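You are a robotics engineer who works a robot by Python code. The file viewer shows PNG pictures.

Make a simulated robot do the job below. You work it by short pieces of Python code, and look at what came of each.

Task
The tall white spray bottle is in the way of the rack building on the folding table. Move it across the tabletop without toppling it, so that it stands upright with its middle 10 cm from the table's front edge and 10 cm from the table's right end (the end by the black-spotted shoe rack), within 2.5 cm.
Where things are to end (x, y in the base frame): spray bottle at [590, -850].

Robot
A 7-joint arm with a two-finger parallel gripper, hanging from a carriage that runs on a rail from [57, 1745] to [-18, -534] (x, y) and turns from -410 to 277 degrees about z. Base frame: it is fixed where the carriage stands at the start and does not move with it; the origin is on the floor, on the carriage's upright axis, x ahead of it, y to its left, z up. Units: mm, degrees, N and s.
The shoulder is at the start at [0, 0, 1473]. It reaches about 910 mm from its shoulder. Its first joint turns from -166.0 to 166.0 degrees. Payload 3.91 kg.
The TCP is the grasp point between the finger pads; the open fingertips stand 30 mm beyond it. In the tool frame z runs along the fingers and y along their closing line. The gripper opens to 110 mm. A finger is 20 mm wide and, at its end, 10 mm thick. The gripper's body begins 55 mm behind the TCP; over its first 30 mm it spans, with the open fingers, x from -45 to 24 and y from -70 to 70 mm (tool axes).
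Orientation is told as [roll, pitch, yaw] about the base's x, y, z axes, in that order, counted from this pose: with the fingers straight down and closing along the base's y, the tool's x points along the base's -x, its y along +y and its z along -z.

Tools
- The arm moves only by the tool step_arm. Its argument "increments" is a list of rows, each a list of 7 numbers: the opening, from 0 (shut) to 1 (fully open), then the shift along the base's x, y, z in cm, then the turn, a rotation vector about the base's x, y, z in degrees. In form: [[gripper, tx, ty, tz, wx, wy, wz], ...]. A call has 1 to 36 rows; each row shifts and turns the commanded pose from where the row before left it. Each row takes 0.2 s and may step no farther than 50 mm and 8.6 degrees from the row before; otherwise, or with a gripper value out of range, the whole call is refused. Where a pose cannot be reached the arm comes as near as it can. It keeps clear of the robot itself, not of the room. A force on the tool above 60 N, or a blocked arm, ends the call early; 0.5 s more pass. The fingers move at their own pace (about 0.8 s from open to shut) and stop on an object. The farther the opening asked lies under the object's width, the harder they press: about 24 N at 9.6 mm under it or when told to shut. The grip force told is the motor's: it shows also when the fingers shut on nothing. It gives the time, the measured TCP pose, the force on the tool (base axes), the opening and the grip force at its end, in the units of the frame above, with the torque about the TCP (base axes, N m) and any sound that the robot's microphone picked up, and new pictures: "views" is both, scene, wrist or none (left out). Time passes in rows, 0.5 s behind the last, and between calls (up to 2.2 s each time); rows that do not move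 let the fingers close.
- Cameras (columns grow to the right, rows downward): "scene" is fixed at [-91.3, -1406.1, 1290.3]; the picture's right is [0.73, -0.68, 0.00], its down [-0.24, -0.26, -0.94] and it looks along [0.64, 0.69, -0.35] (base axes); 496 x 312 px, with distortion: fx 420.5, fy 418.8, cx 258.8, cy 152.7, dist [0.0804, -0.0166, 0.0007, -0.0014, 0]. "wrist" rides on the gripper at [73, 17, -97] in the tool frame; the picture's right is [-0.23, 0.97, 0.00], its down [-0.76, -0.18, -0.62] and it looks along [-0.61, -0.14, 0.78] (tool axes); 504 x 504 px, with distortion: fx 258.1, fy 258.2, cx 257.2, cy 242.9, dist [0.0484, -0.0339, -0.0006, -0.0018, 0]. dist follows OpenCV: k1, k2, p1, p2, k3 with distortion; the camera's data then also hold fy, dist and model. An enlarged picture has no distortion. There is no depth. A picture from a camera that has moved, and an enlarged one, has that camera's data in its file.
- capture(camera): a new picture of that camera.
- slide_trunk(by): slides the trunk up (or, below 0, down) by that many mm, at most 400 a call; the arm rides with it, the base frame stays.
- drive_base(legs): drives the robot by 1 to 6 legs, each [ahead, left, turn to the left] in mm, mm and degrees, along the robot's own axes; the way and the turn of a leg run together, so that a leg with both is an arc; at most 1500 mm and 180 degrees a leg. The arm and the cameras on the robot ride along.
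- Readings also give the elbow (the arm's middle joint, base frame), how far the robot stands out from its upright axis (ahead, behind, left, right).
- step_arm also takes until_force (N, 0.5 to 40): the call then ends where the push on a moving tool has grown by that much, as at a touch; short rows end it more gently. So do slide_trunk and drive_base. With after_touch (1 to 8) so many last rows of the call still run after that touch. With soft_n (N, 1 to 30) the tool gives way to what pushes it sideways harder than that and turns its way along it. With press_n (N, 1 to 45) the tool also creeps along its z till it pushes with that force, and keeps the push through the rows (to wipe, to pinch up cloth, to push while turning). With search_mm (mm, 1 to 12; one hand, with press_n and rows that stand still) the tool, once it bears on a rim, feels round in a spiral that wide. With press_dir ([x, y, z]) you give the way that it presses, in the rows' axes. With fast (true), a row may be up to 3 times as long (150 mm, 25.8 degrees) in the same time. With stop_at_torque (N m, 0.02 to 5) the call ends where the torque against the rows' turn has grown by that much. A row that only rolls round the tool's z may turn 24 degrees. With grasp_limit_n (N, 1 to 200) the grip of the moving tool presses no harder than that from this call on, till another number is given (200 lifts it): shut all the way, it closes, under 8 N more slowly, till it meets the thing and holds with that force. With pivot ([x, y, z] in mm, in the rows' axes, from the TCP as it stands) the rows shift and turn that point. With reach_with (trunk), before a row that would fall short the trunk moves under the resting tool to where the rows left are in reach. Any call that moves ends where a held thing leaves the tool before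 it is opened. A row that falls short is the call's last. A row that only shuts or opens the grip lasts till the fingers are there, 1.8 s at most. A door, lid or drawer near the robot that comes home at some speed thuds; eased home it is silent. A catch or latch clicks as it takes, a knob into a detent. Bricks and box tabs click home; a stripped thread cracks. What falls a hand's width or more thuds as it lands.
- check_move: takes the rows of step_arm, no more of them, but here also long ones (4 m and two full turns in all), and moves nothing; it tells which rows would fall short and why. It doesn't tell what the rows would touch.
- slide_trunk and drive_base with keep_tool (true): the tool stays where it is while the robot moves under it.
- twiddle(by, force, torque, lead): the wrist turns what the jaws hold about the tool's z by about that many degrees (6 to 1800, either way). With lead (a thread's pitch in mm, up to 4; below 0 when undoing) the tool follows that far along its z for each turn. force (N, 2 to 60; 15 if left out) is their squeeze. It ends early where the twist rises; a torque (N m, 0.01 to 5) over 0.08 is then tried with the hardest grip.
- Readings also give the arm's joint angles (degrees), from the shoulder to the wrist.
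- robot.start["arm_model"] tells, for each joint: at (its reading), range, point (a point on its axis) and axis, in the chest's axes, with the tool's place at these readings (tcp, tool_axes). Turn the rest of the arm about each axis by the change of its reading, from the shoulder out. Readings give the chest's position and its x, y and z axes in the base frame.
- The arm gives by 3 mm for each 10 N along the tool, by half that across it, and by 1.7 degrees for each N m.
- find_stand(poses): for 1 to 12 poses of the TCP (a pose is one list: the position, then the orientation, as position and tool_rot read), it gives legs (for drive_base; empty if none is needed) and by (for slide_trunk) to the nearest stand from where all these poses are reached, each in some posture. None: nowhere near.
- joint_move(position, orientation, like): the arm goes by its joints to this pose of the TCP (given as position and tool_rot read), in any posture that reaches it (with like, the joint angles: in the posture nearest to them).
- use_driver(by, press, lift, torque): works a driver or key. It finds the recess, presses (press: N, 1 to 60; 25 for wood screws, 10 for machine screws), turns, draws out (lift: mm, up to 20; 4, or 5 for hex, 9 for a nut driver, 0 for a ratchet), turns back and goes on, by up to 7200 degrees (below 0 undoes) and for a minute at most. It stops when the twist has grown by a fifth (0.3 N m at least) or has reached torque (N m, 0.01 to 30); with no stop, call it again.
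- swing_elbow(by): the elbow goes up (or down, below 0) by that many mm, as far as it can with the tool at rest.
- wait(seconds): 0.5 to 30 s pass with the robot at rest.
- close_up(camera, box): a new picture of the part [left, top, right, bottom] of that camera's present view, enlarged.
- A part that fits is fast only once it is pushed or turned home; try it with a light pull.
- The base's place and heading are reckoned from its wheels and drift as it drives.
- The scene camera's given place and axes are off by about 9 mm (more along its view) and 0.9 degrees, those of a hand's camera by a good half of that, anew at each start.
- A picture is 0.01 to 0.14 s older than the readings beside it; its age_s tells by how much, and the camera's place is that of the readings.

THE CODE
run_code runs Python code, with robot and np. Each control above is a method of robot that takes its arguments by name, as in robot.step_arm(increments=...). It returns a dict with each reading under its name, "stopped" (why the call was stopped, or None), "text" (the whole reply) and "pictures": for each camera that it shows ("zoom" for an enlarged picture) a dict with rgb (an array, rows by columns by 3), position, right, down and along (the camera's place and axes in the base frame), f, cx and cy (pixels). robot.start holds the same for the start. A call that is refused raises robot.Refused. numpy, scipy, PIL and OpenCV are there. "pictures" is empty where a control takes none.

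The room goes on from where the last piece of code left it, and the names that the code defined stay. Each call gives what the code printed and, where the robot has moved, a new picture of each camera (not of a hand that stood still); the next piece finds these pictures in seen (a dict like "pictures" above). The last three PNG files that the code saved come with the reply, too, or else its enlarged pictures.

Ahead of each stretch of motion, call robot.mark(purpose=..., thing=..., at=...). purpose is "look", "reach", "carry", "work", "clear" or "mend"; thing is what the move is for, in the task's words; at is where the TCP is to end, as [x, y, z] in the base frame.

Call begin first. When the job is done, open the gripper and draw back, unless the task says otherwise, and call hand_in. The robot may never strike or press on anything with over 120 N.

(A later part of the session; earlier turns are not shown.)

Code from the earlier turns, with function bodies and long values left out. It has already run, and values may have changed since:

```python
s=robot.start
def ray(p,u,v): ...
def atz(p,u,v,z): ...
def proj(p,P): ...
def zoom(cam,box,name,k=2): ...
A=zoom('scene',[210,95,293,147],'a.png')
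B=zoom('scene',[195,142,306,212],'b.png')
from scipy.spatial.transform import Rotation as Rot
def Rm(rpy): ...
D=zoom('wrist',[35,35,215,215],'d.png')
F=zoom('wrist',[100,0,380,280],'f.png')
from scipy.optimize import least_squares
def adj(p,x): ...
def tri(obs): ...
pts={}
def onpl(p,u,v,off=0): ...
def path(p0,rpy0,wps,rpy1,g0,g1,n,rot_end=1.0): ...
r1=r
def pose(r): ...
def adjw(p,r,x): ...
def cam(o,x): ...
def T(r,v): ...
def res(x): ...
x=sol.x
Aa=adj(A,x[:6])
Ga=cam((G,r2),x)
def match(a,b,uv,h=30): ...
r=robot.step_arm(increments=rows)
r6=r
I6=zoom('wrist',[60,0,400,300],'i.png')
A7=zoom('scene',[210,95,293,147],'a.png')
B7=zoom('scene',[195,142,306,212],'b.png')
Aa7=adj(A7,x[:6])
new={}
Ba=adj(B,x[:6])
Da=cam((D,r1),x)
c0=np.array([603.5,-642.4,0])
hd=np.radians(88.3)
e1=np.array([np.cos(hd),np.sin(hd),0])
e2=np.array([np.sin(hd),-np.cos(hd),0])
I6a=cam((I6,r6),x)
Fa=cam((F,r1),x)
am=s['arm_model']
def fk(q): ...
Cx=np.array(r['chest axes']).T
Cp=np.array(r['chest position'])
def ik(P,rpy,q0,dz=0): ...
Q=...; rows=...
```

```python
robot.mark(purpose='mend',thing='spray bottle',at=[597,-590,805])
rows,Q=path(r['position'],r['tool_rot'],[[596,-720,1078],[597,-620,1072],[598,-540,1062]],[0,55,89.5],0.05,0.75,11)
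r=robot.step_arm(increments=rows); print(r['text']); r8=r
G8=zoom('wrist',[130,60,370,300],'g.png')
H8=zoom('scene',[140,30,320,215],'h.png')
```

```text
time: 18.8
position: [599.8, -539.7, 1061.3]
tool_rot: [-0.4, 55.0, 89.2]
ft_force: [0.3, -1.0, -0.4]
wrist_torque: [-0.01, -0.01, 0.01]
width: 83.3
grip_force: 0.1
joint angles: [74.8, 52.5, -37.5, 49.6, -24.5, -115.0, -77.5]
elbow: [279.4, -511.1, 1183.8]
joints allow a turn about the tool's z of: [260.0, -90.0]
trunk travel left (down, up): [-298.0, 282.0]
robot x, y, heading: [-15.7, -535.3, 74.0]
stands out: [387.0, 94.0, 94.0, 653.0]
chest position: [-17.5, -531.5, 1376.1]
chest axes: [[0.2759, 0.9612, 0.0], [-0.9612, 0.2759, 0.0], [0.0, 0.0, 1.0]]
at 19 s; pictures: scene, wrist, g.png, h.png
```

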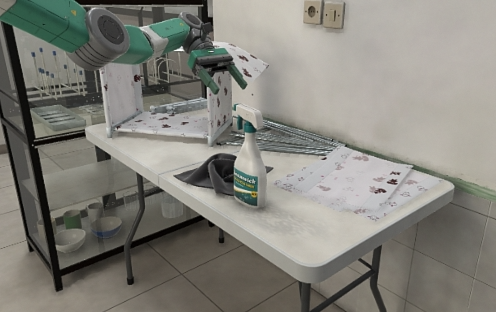

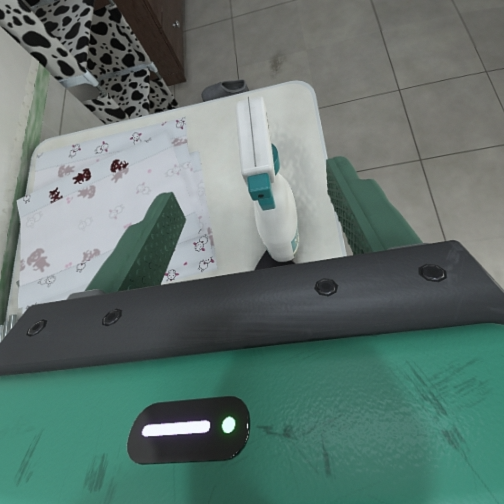

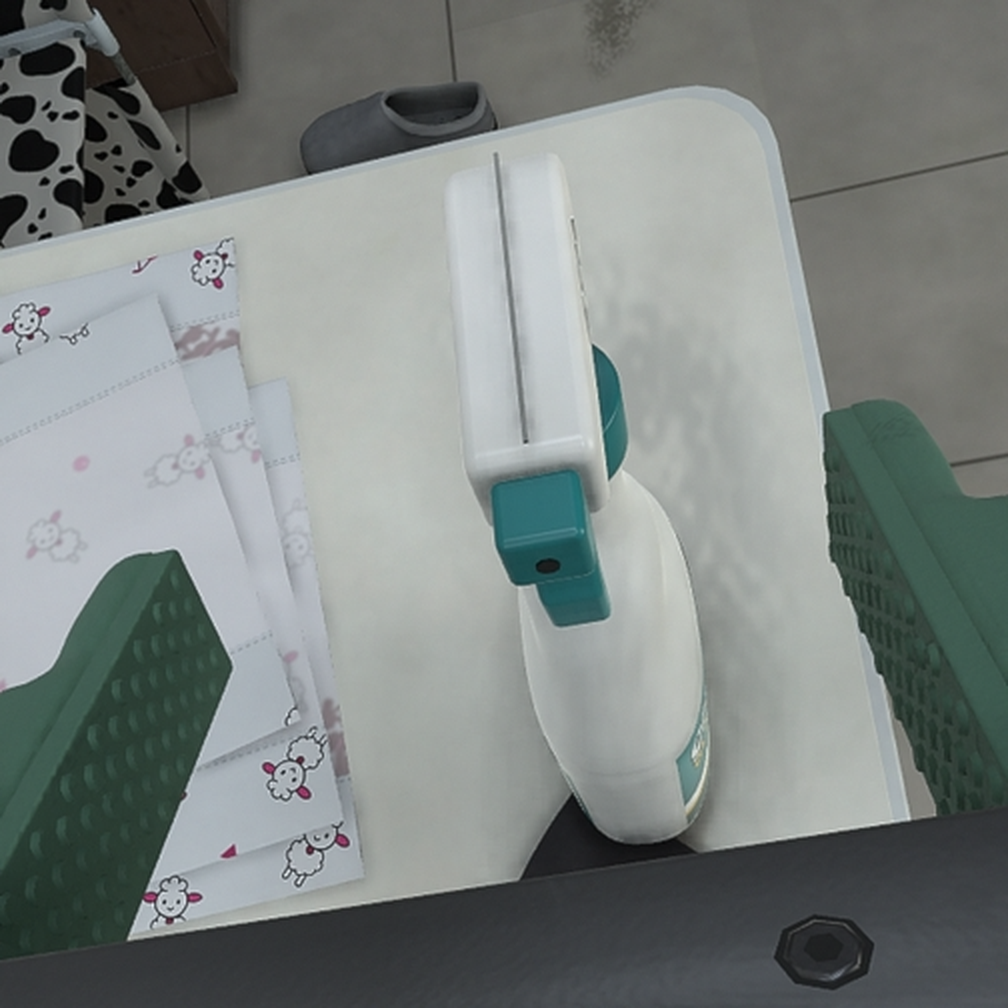

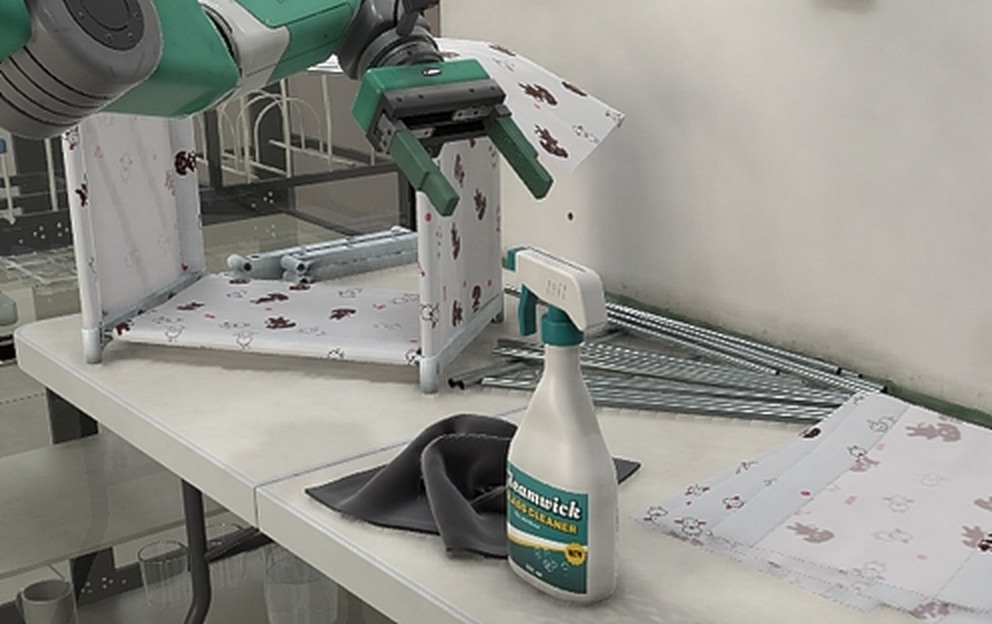

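```python
G8a=cam((G8,r8),x)
print('seam',atz(G8a,526,443,1011.9),atz(G8a,496,153,1006.7),'nozzle',atz(G8a,543,543,1008),'cam',G8a['position'])
print('base end',atz(G8a,648,843,746))
robot.mark(purpose='mend',thing='spray bottle',at=[597,-590,805])
r=robot.slide_trunk(by=-220); print(r['text']); r9=r
G9=zoom('wrist',[110,0,400,290],'g.png')
H9=zoom('scene',[150,85,310,215],'h.png')
```

```text
seam [ 597.81 -603.4  1011.9 ] [ 596.12 -670.64 1006.7 ] nozzle [ 597.82 -586.25 1008.  ] cam [ 579.51 -497.79 1174.61]
base end [ 602.35 -586.4   746.  ]
time: 22.2
position: [598.7, -538.9, 842.0]
tool_rot: [-0.4, 55.0, 89.2]
ft_force: [0.5, 0.0, 1.0]
wrist_torque: [-0.01, -0.01, 0.04]
width: 83.3
grip_force: 0.0
joint angles: [74.7, 52.4, -37.3, 49.7, -24.7, -115.0, -77.5]
elbow: [280.9, -512.1, 962.0]
trunk travel left (down, up): [-78.0, 502.0]
robot x, y, heading: [-15.7, -535.3, 74.0]
stands out: [387.0, 94.0, 94.0, 652.0]
chest position: [-16.8, -530.5, 1156.6]
chest axes: [[0.2759, 0.9612, 0.0], [-0.9612, 0.2759, 0.0], [0.0, 0.0, 1.0]]
at 22 s; pictures: scene, wrist, g.png, h.png
```

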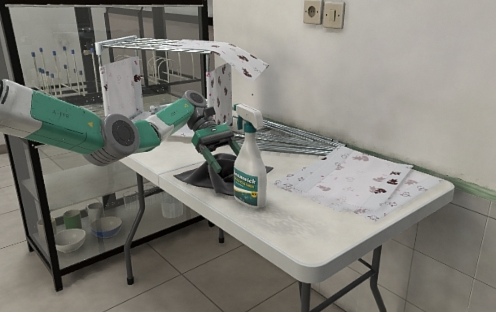

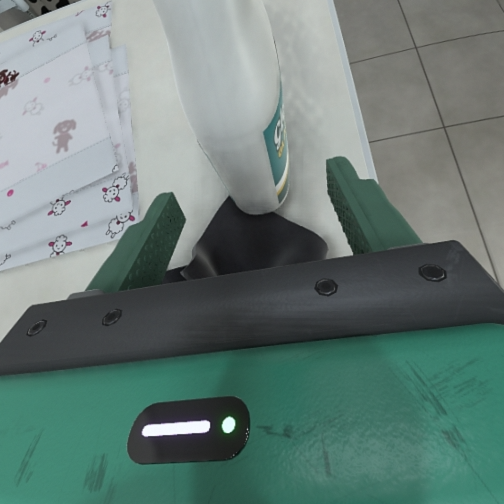

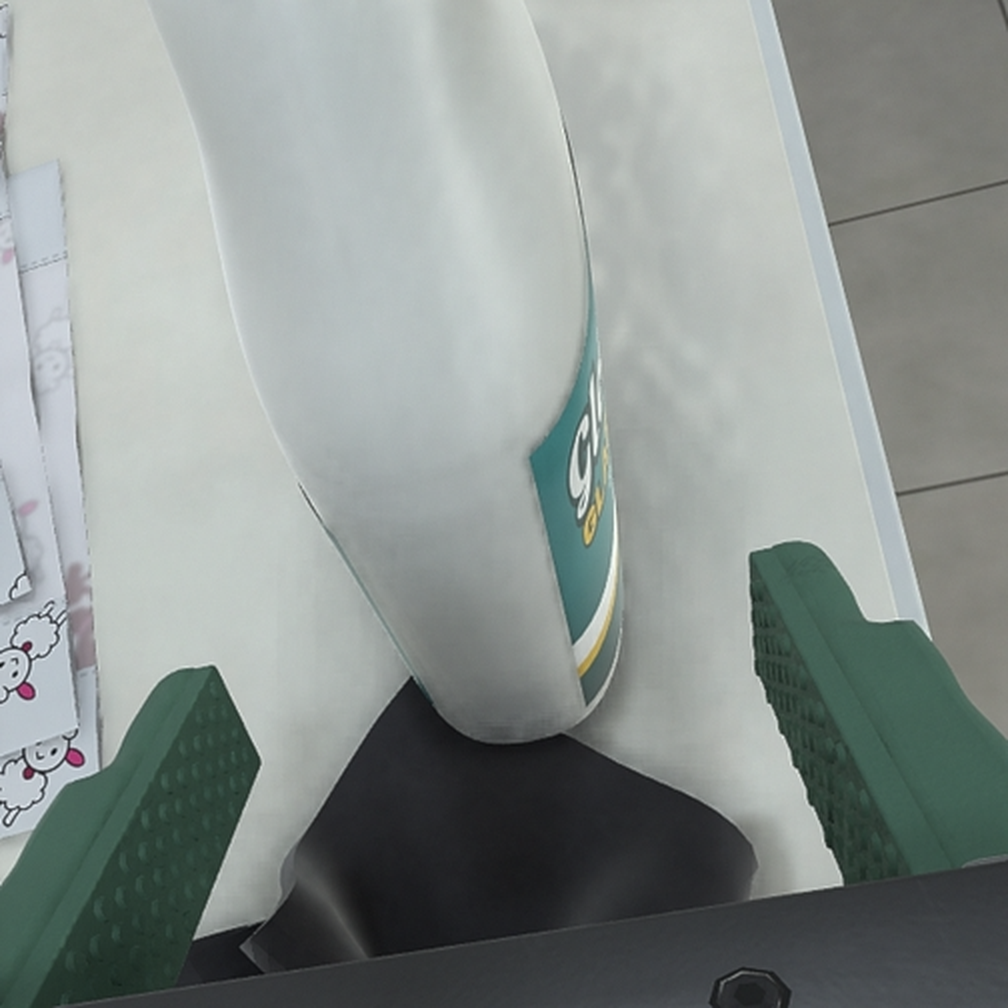

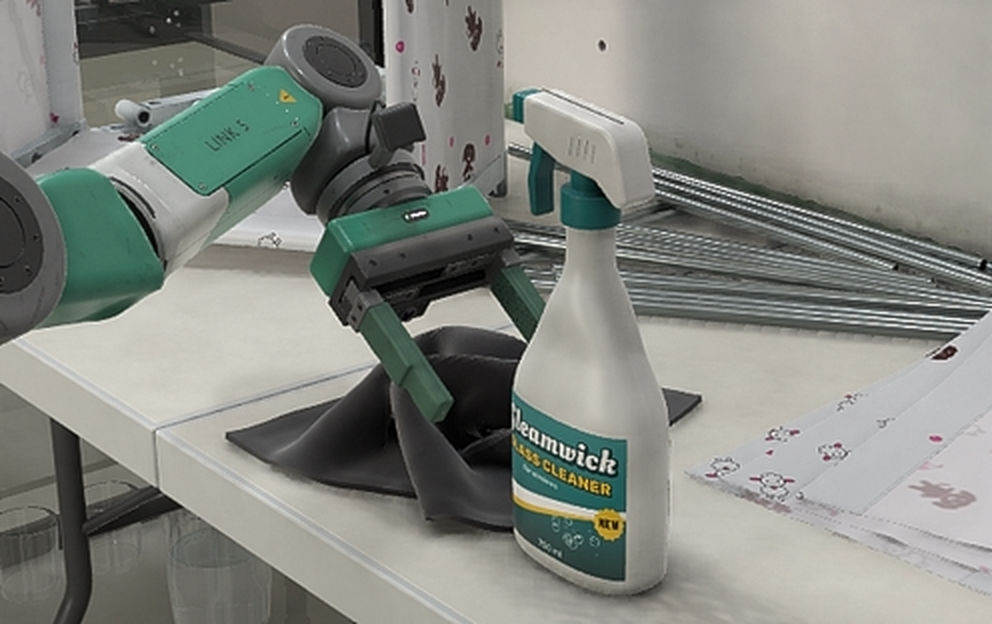

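```python
G9a=cam((G9,r9),x)
for n,a,b in [('label top',(676,764),(531,457)),('label bot',(688,822),(586,705))]:
    X,e=tri([(G8a,a),(G9a,b)]); print(n,X,np.linalg.norm(e))
print(atz(G9a,531,457,838.4),atz(G9a,586,705,750),'back label',atz(G9a,328,527,838.4),atz(G9a,432,702,750))
print('base end',atz(G9a,510,744,745),'cloth corner',atz(G9a,427,656,743))
def atx(p,uv,yy):
    dd=ray(p,*uv); return p['position']+dd*(yy-p['position'][1])/dd[1]
for yy in (-625,-635):
    print('right sil',[atx(G9a,uv,yy) for uv in [(592,290),(610,450),(622,600)]])
for yy in (-605,-615):
    print('left sil',[atx(G9a,uv,yy) for uv in [(275,430),(350,570),(410,672)]])
print('G8 sil',atx(G8a,(706,690),-630),atx(G8a,(530,680),-625))
print('edge',atz(G9a,830,225,735),atz(G9a,897,494,735))
```

```text
label top [ 584.79 -590.17  840.95] 0.11436211174944971
label bot [ 585.93 -592.1   745.89] 0.7222548418470057
[ 585.01 -592.26  838.4 ] [ 586.28 -590.18  750.  ] back label [ 618.17 -588.35  838.4 ] [ 624.57 -599.25  750.  ]
base end [ 606.9  -585.99  745.  ] cloth corner [ 626.1  -616.32  743.  ]
right sil [array([ 570.91, -625.  ,  834.27]), array([ 571.11, -625.  ,  794.94]), array([ 572.71, -625.  ,  735.42])]
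right sil [array([ 570.32, -635.  ,  824.86]), array([ 570.54, -635.  ,  782.46]), array([ 572.26, -635.  ,  718.3 ])]
left sil [array([ 624.13, -605.  ,  842.76]), array([ 626.37, -605.  ,  802.99]), array([ 627.7 , -605.  ,  757.05])]
left sil [array([ 628.34, -615.  ,  832.4 ]), array([ 630.79, -615.  ,  788.95]), array([ 632.24, -615.  ,  738.77])]
G8 sil [ 570.18 -630.    790.05] [ 626.22 -625.    845.95]
edge [ 494.42 -731.27  735.  ] [ 497.78 -638.94  735.  ]
at 22 s; pictures: none, as the robot has not moved
```

```python
robot.mark(purpose='reach',thing='spray bottle',at=[601,-593,803])
rows,Q=path(r['position'],r['tool_rot'],[[601,-593,803]],[0,55,88.8],0.75,0.7,6)
r=robot.step_arm(increments=rows); print(r['text']); r10=r
G10=zoom('wrist',[110,0,400,290],'g.png')
H10=zoom('scene',[150,85,310,215],'h.png')
```

```text
time: 23.7
position: [601.7, -593.0, 801.9]
tool_rot: [-0.1, 55.1, 88.6]
ft_force: [0.1, 0.1, 0.2]
wrist_torque: [0.03, 0.01, 0.07]
width: 77.3
grip_force: 0.0
joint angles: [78.5, 50.6, -37.1, 45.6, -25.2, -108.0, -76.6]
elbow: [275.5, -529.4, 952.8]
joints allow a turn about the tool's z of: [260.0, -110.0]
trunk travel left (down, up): [-78.0, 502.0]
robot x, y, heading: [-15.7, -535.3, 74.0]
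stands out: [337.0, 94.0, 94.0, 667.0]
chest position: [-17.0, -530.6, 1156.5]
chest axes: [[0.2759, 0.9612, -0.0002], [-0.9612, 0.2759, 0.0001], [0.0001, 0.0002, 1.0]]
at 24 s; pictures: scene, wrist, g.png, h.png
```

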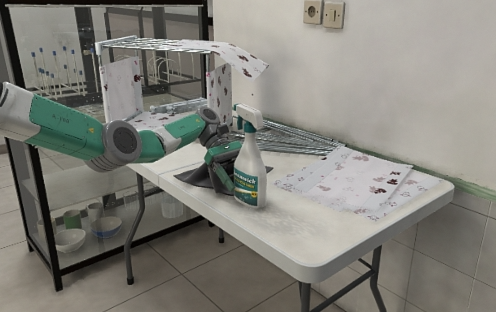

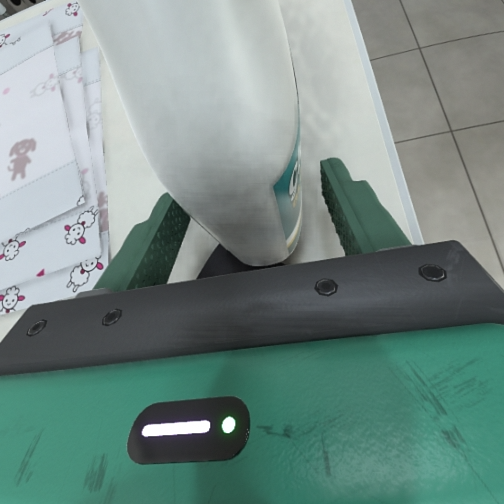

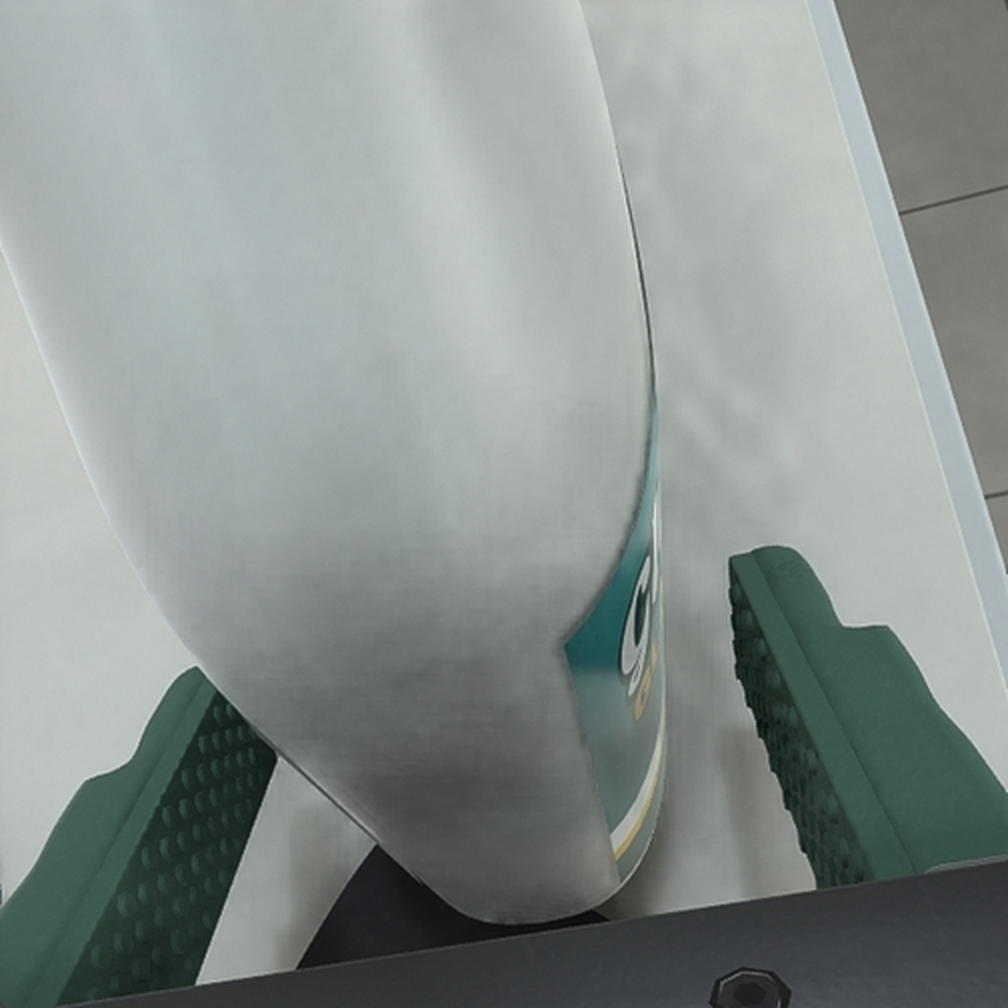

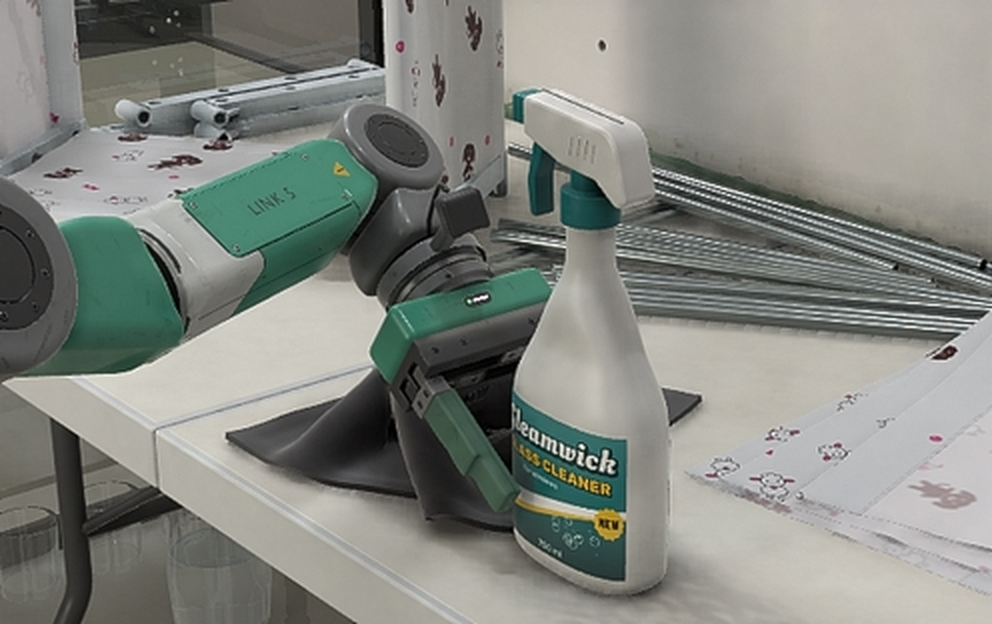

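```python
robot.mark(purpose='reach',thing='spray bottle',at=[601.7,-593,802])
r=robot.step_arm(increments=[[0.3,0,0,0,0,0,0]]); print(r['text']); r11=r
if 48<r['width']<64:
    robot.mark(purpose='carry',thing='spray bottle',at=[593,-807,802])
    r=robot.step_arm(increments=[[0.3,-0.04*k,-k,0,0,0,0] for k in (0.2,0.4,0.5,0.5,0.5,0.5,0.4)],until_force=15); print(r['text']); r12=r
G12=zoom('wrist',[110,0,400,290],'g.png')
H12=zoom('scene',[150,85,310,215],'h.png')
```

```text
time: 24.2
position: [601.7, -592.9, 802.1]
tool_rot: [-0.1, 55.1, 88.7]
ft_force: [0.1, -0.1, 0.5]
mean force: [-0.07, -0.24, 0.31]
wrist_torque: [0.0, 0.02, -0.01]
width: 55.8
grip_force: 23.6
joint angles: [78.5, 50.6, -37.1, 45.7, -25.2, -108.0, -76.6]
elbow: [275.5, -529.4, 952.8]
joints allow a turn about the tool's z of: [260.0, -110.0]
trunk travel left (down, up): [-78.0, 502.0]
robot x, y, heading: [-15.7, -535.3, 74.0]
stands out: [338.0, 94.0, 94.0, 658.0]
chest position: [-16.9, -530.5, 1156.5]
chest axes: [[0.2759, 0.9612, -0.0001], [-0.9612, 0.2759, 0.0001], [0.0001, 0.0, 1.0]]
time: 26.6
position: [598.9, -624.5, 801.5]
tool_rot: [0.5, 55.1, 89.1]
ft_force: [0.4, -1.0, 0.2]
wrist_torque: [-0.03, 0.06, 0.02]
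width: 55.8
grip_force: 24.2
joint angles: [82.3, 49.2, -37.5, 48.6, -26.1, -107.1, -79.2]
elbow: [273.2, -551.8, 945.7]
joints allow a turn about the tool's z of: [260.0, -100.0]
trunk travel left (down, up): [-78.0, 502.0]
robot x, y, heading: [-15.7, -535.3, 74.0]
stands out: [329.0, 94.0, 94.0, 664.0]
chest position: [-17.1, -530.5, 1156.5]
chest axes: [[0.2759, 0.9612, -0.0001], [-0.9612, 0.2759, 0.0002], [0.0002, 0.0, 1.0]]
at 27 s; pictures: scene, wrist, g.png, h.png
```

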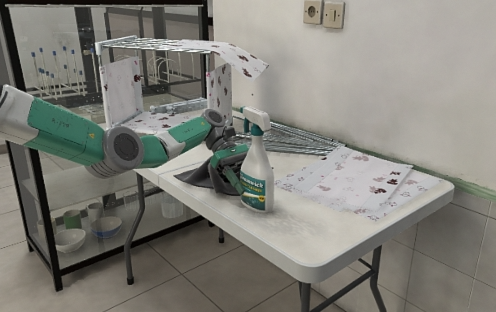

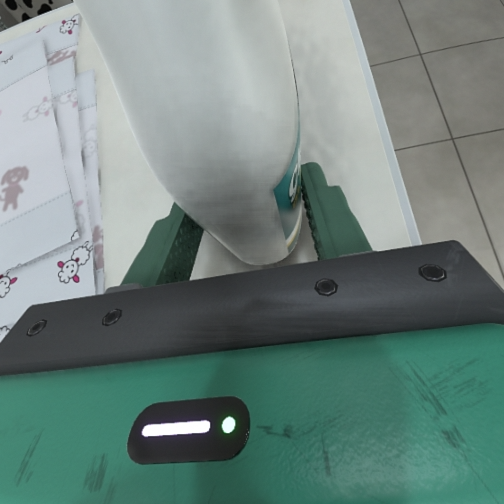

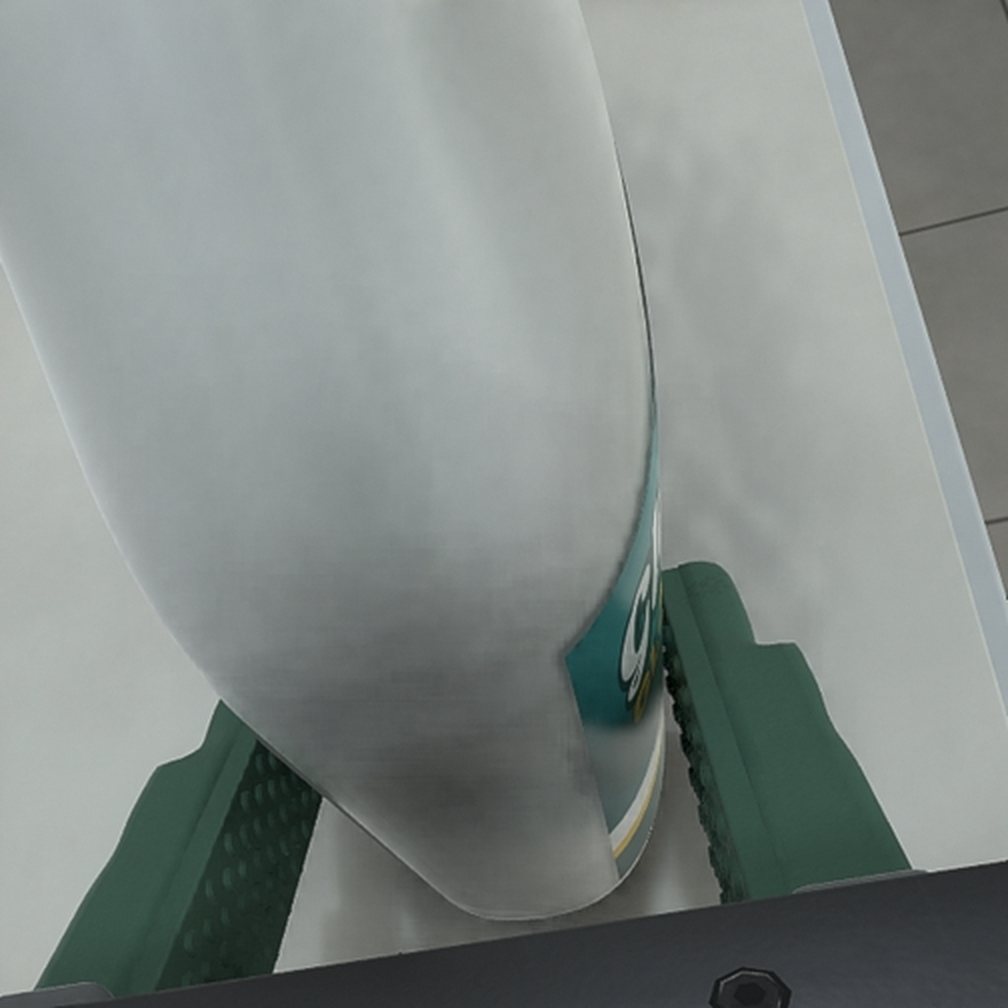

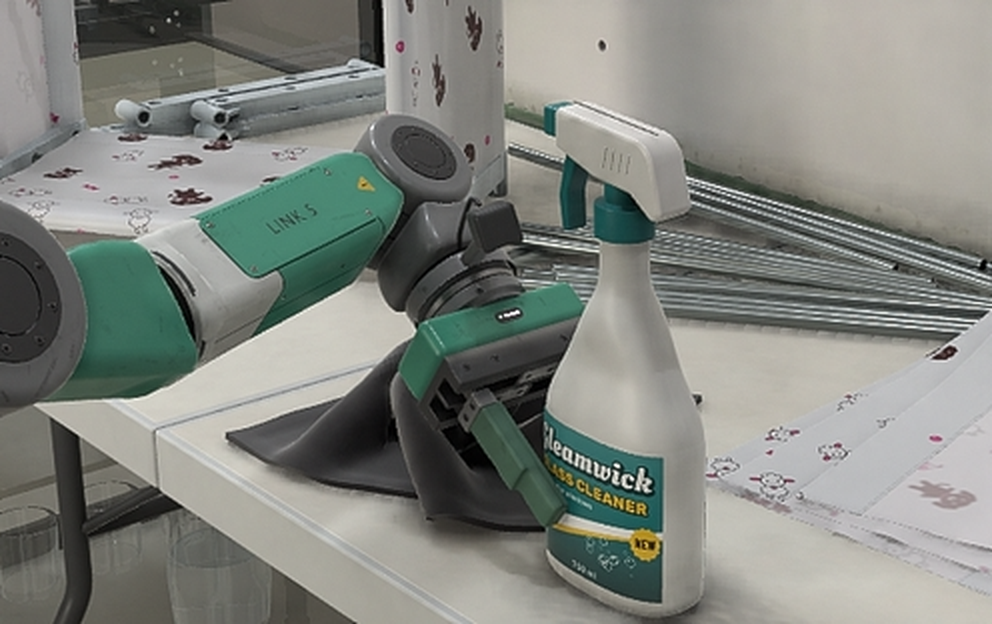

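```python
robot.mark(purpose='carry',thing='spray bottle',at=[593,-807,802])
P=np.array(r['position'])
rows,Q=path(P,r['tool_rot'],[[593,-807,P[2]]],r['tool_rot'],0.3,0.3,18)
r=robot.step_arm(increments=rows); print(r['text']); r13=r
G13=zoom('wrist',[110,0,400,290],'g.png')
H13=zoom('scene',[220,110,400,290],'h.png')
I13=zoom('wrist',[0,0,440,300],'i.png')
```

```text
time: 30.5
position: [593.7, -804.3, 801.8]
tool_rot: [0.3, 54.6, 88.9]
ft_force: [0.0, -0.6, -3.2]
wrist_torque: [0.29, -0.03, 0.02]
width: 55.8
grip_force: 24.3
joint angles: [99.0, 48.8, -36.5, 49.4, -28.1, -93.7, -89.6]
elbow: [252.1, -632.7, 945.0]
joints allow a turn about the tool's z of: [270.0, -90.0]
trunk travel left (down, up): [-78.0, 502.0]
robot x, y, heading: [-15.7, -535.3, 74.0]
stands out: [329.0, 133.0, 94.0, 709.0]
chest position: [-17.3, -530.2, 1156.5]
chest axes: [[0.2759, 0.9612, 0.0001], [-0.9612, 0.2759, 0.0005], [0.0004, -0.0003, 1.0]]
at 31 s; pictures: scene, wrist, g.png, h.png, i.png
```

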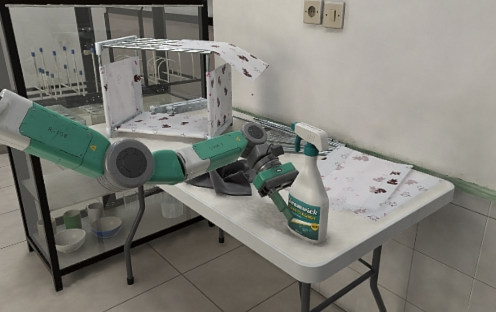

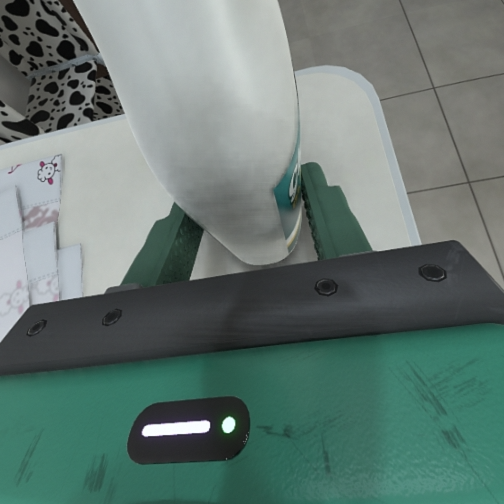

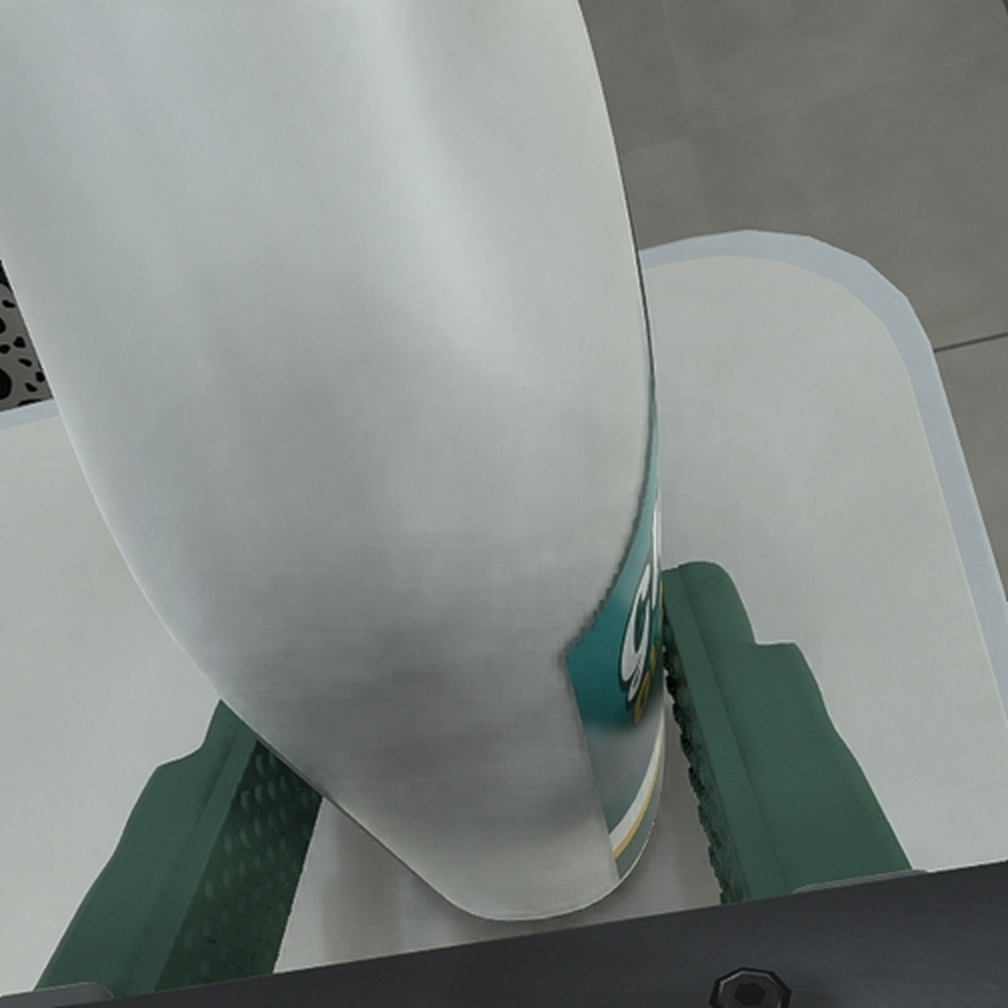

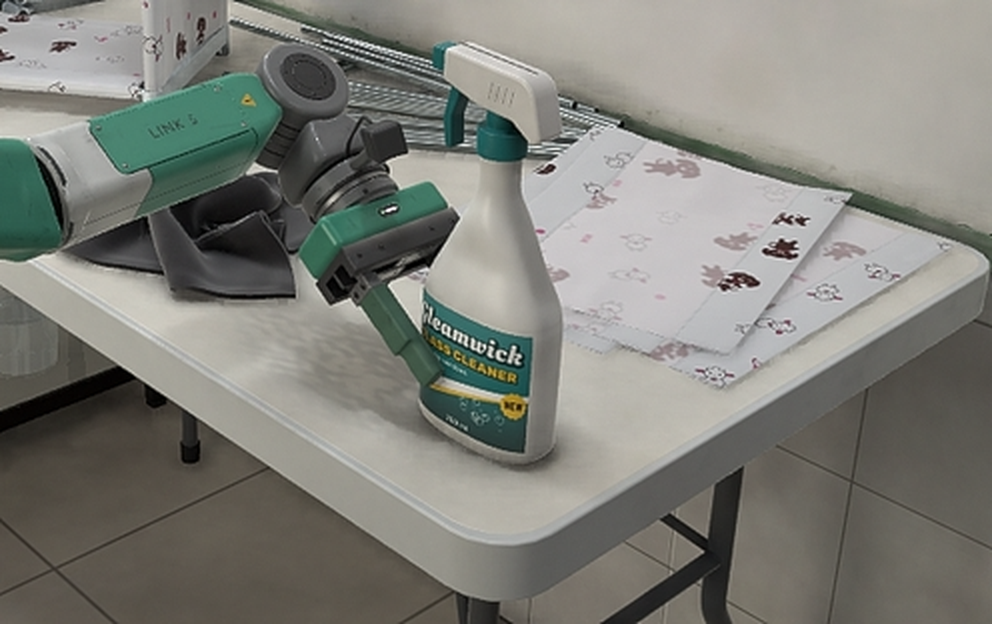

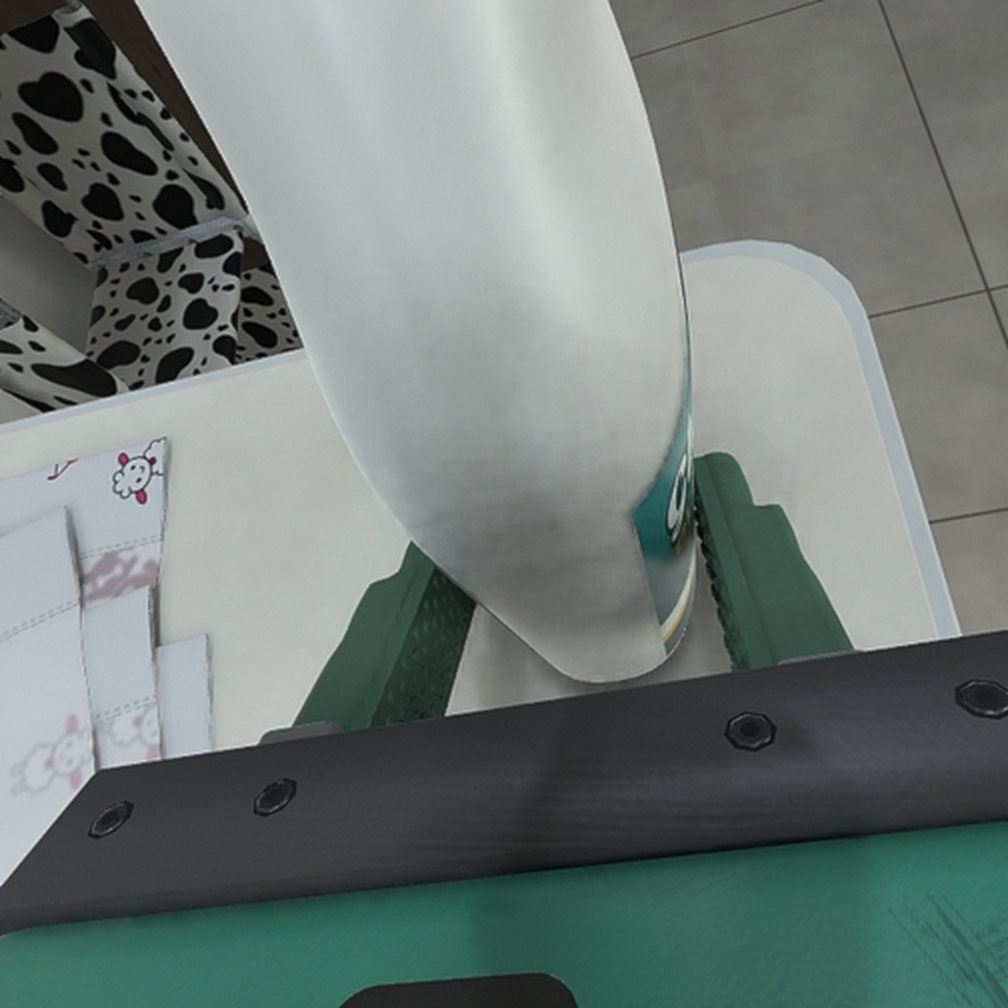

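```python
Ia13=cam((I13,r13),x)
cb=np.array(r13['position'])+np.array([600,-639,0])-np.array(r11['position']); cb[2]=736
def dl(a,b,Tt): return np.linalg.norm(np.cross(b-a,Tt-a))/np.linalg.norm(b-a)
fr=[atz(Ia13,*uv,736) for uv in [(870,320),(961,634)]]; en=[atz(Ia13,*uv,736) for uv in [(682,252),(300,349)]]
print(cb,fr,en,dl(*fr,cb),dl(*en,cb))
if abs(dl(*fr,cb)-100)<10 and abs(dl(*en,cb)-100)<10:
    robot.mark(purpose='clear',thing='spray bottle',at=[575,-700,875])
    rows,Q=path(r['position'],r['tool_rot'],[[596,-745,835],[575,-700,875]],r['tool_rot'],0.85,1,7)
    rows=[[0.85,0,0,0,0,0,0]]+rows
    c=robot.check_move(increments=rows)['text']; print(c)
    if 'every row' in c:
        r=robot.step_arm(increments=rows); print(r['text']); r14=r
        H14=zoom('scene',[220,110,400,290],'h.png')
        I14=zoom('wrist',[80,0,420,290],'i.png')
```

```text
[ 592.  -850.4  736. ] [array([ 490.75, -907.67,  736.  ]), array([ 495.07, -794.93,  736.  ])] [array([ 546.48, -958.13,  736.  ]), array([ 707.43, -962.47,  736.  ])] 98.98529189372273 108.92042018798413
every row is in reach
time: 33.6
position: [573.6, -701.7, 876.1]
tool_rot: [0.0, 54.9, 88.7]
ft_force: [-0.3, -0.3, 0.7]
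wrist_torque: [-0.02, 0.01, -0.02]
width: 109.8
grip_force: 0.2
joint angles: [96.2, 46.2, -39.8, 69.6, -29.5, -113.5, -93.7]
elbow: [250.2, -610.3, 931.5]
joints allow a turn about the tool's z of: [280.0, -80.0]
trunk travel left (down, up): [-78.0, 502.0]
robot x, y, heading: [-15.7, -535.3, 74.0]
stands out: [329.0, 94.0, 94.0, 687.0]
chest position: [-17.5, -531.8, 1156.6]
chest axes: [[0.2759, 0.9612, 0.0], [-0.9612, 0.2759, 0.0], [0.0, 0.0, 1.0]]
at 34 s; pictures: scene, wrist, h.png, i.png
```

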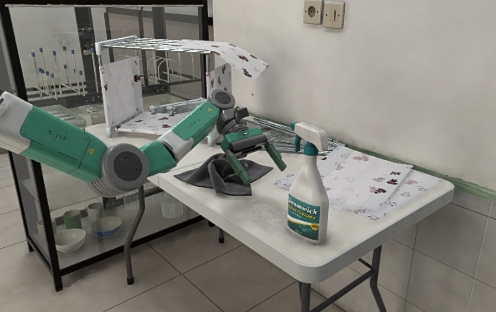

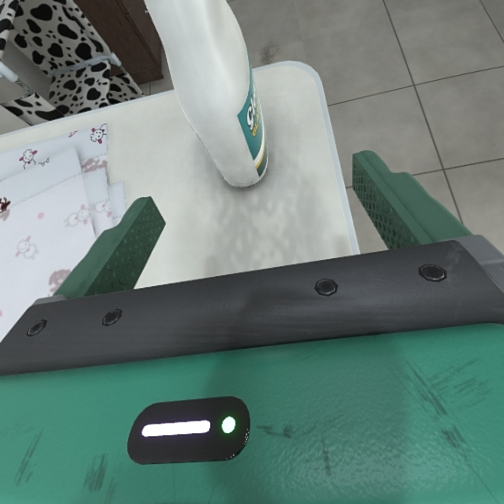

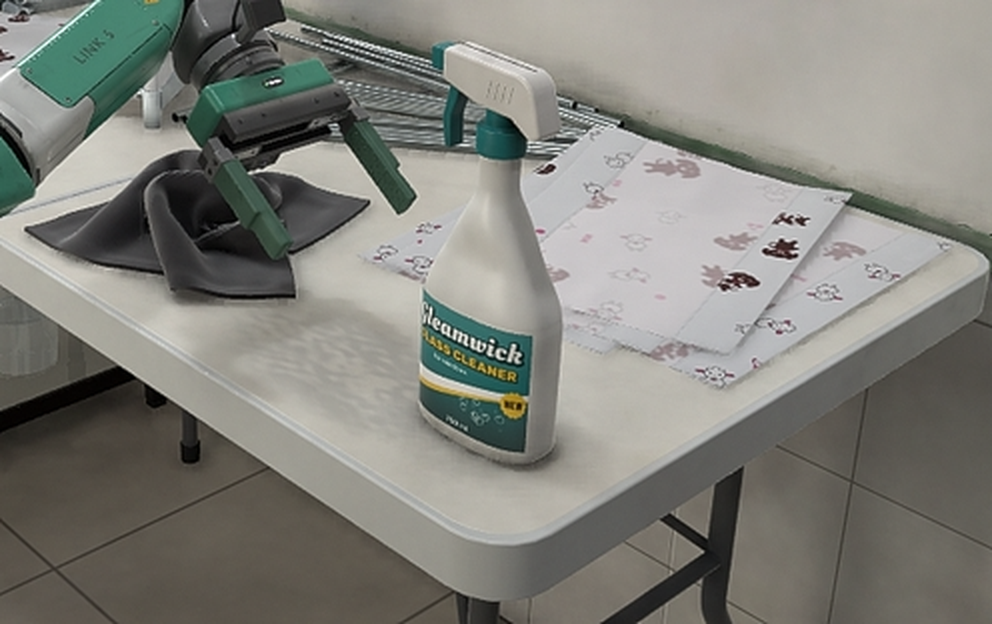

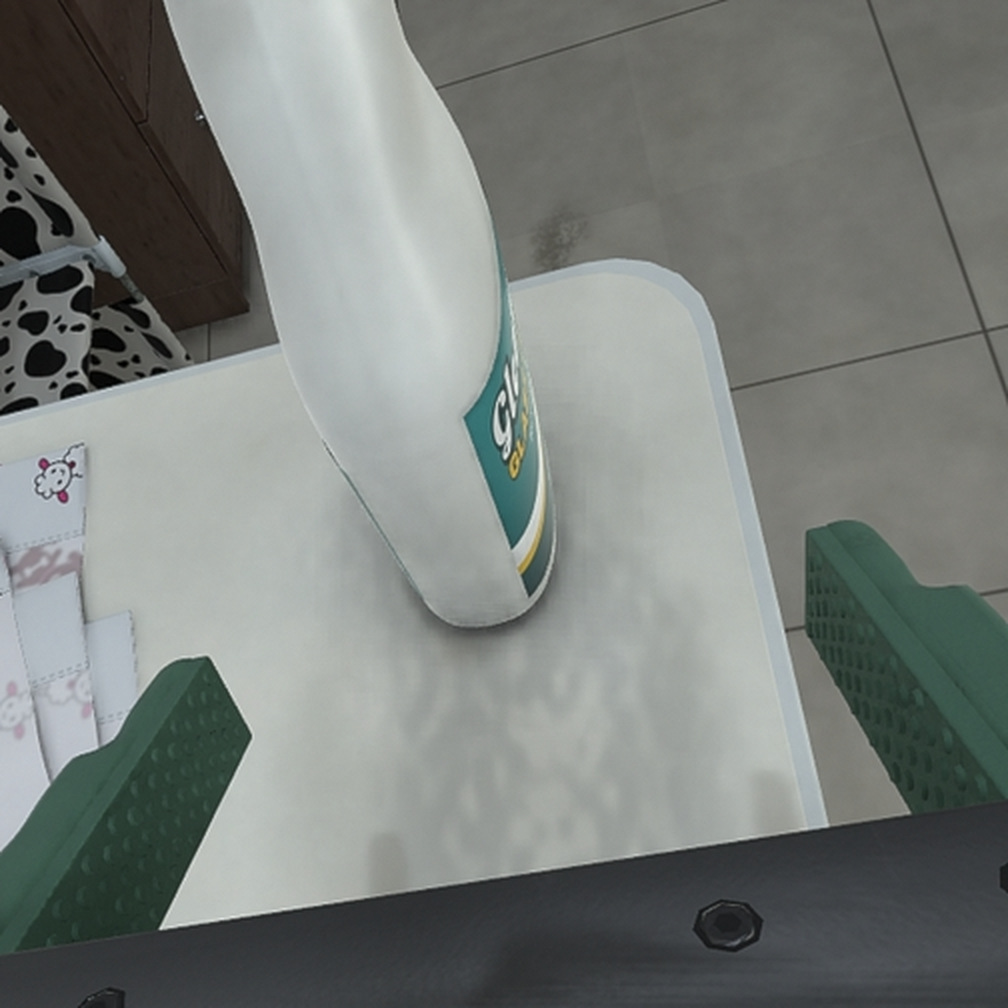

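```python
Ha=adj(H14,x[:6]); Iw=cam((I14,r14),x)
c1=atz(Ha,532,337,838.4); c2=atz(Iw,464,416,838.4); mid=(c1+c2)/2+[16,0,0]; mid[2]=738
print(c1,c2,mid)
print('wrist',dl(atz(Iw,731,390,738),atz(Iw,829,825,738),mid),dl(atz(Iw,512,282,738),atz(Iw,278,344,738),mid))
print('scene',dl(atz(Ha,200,378,738),atz(Ha,420,522,738),mid),dl(atz(Ha,560,527,738),atz(Ha,980,280,738),mid))
```

```text
[ 573.75 -898.12  838.4 ] [ 577.9  -802.07  838.4 ] [ 591.83 -850.09  738.  ]
wrist 100.45886953213997 108.42102368495334
scene 108.37880121529956 105.67046430017031
at 34 s; pictures: none, as the robot has not moved
```

Request:
hand_in()

```text
Handed in.
```

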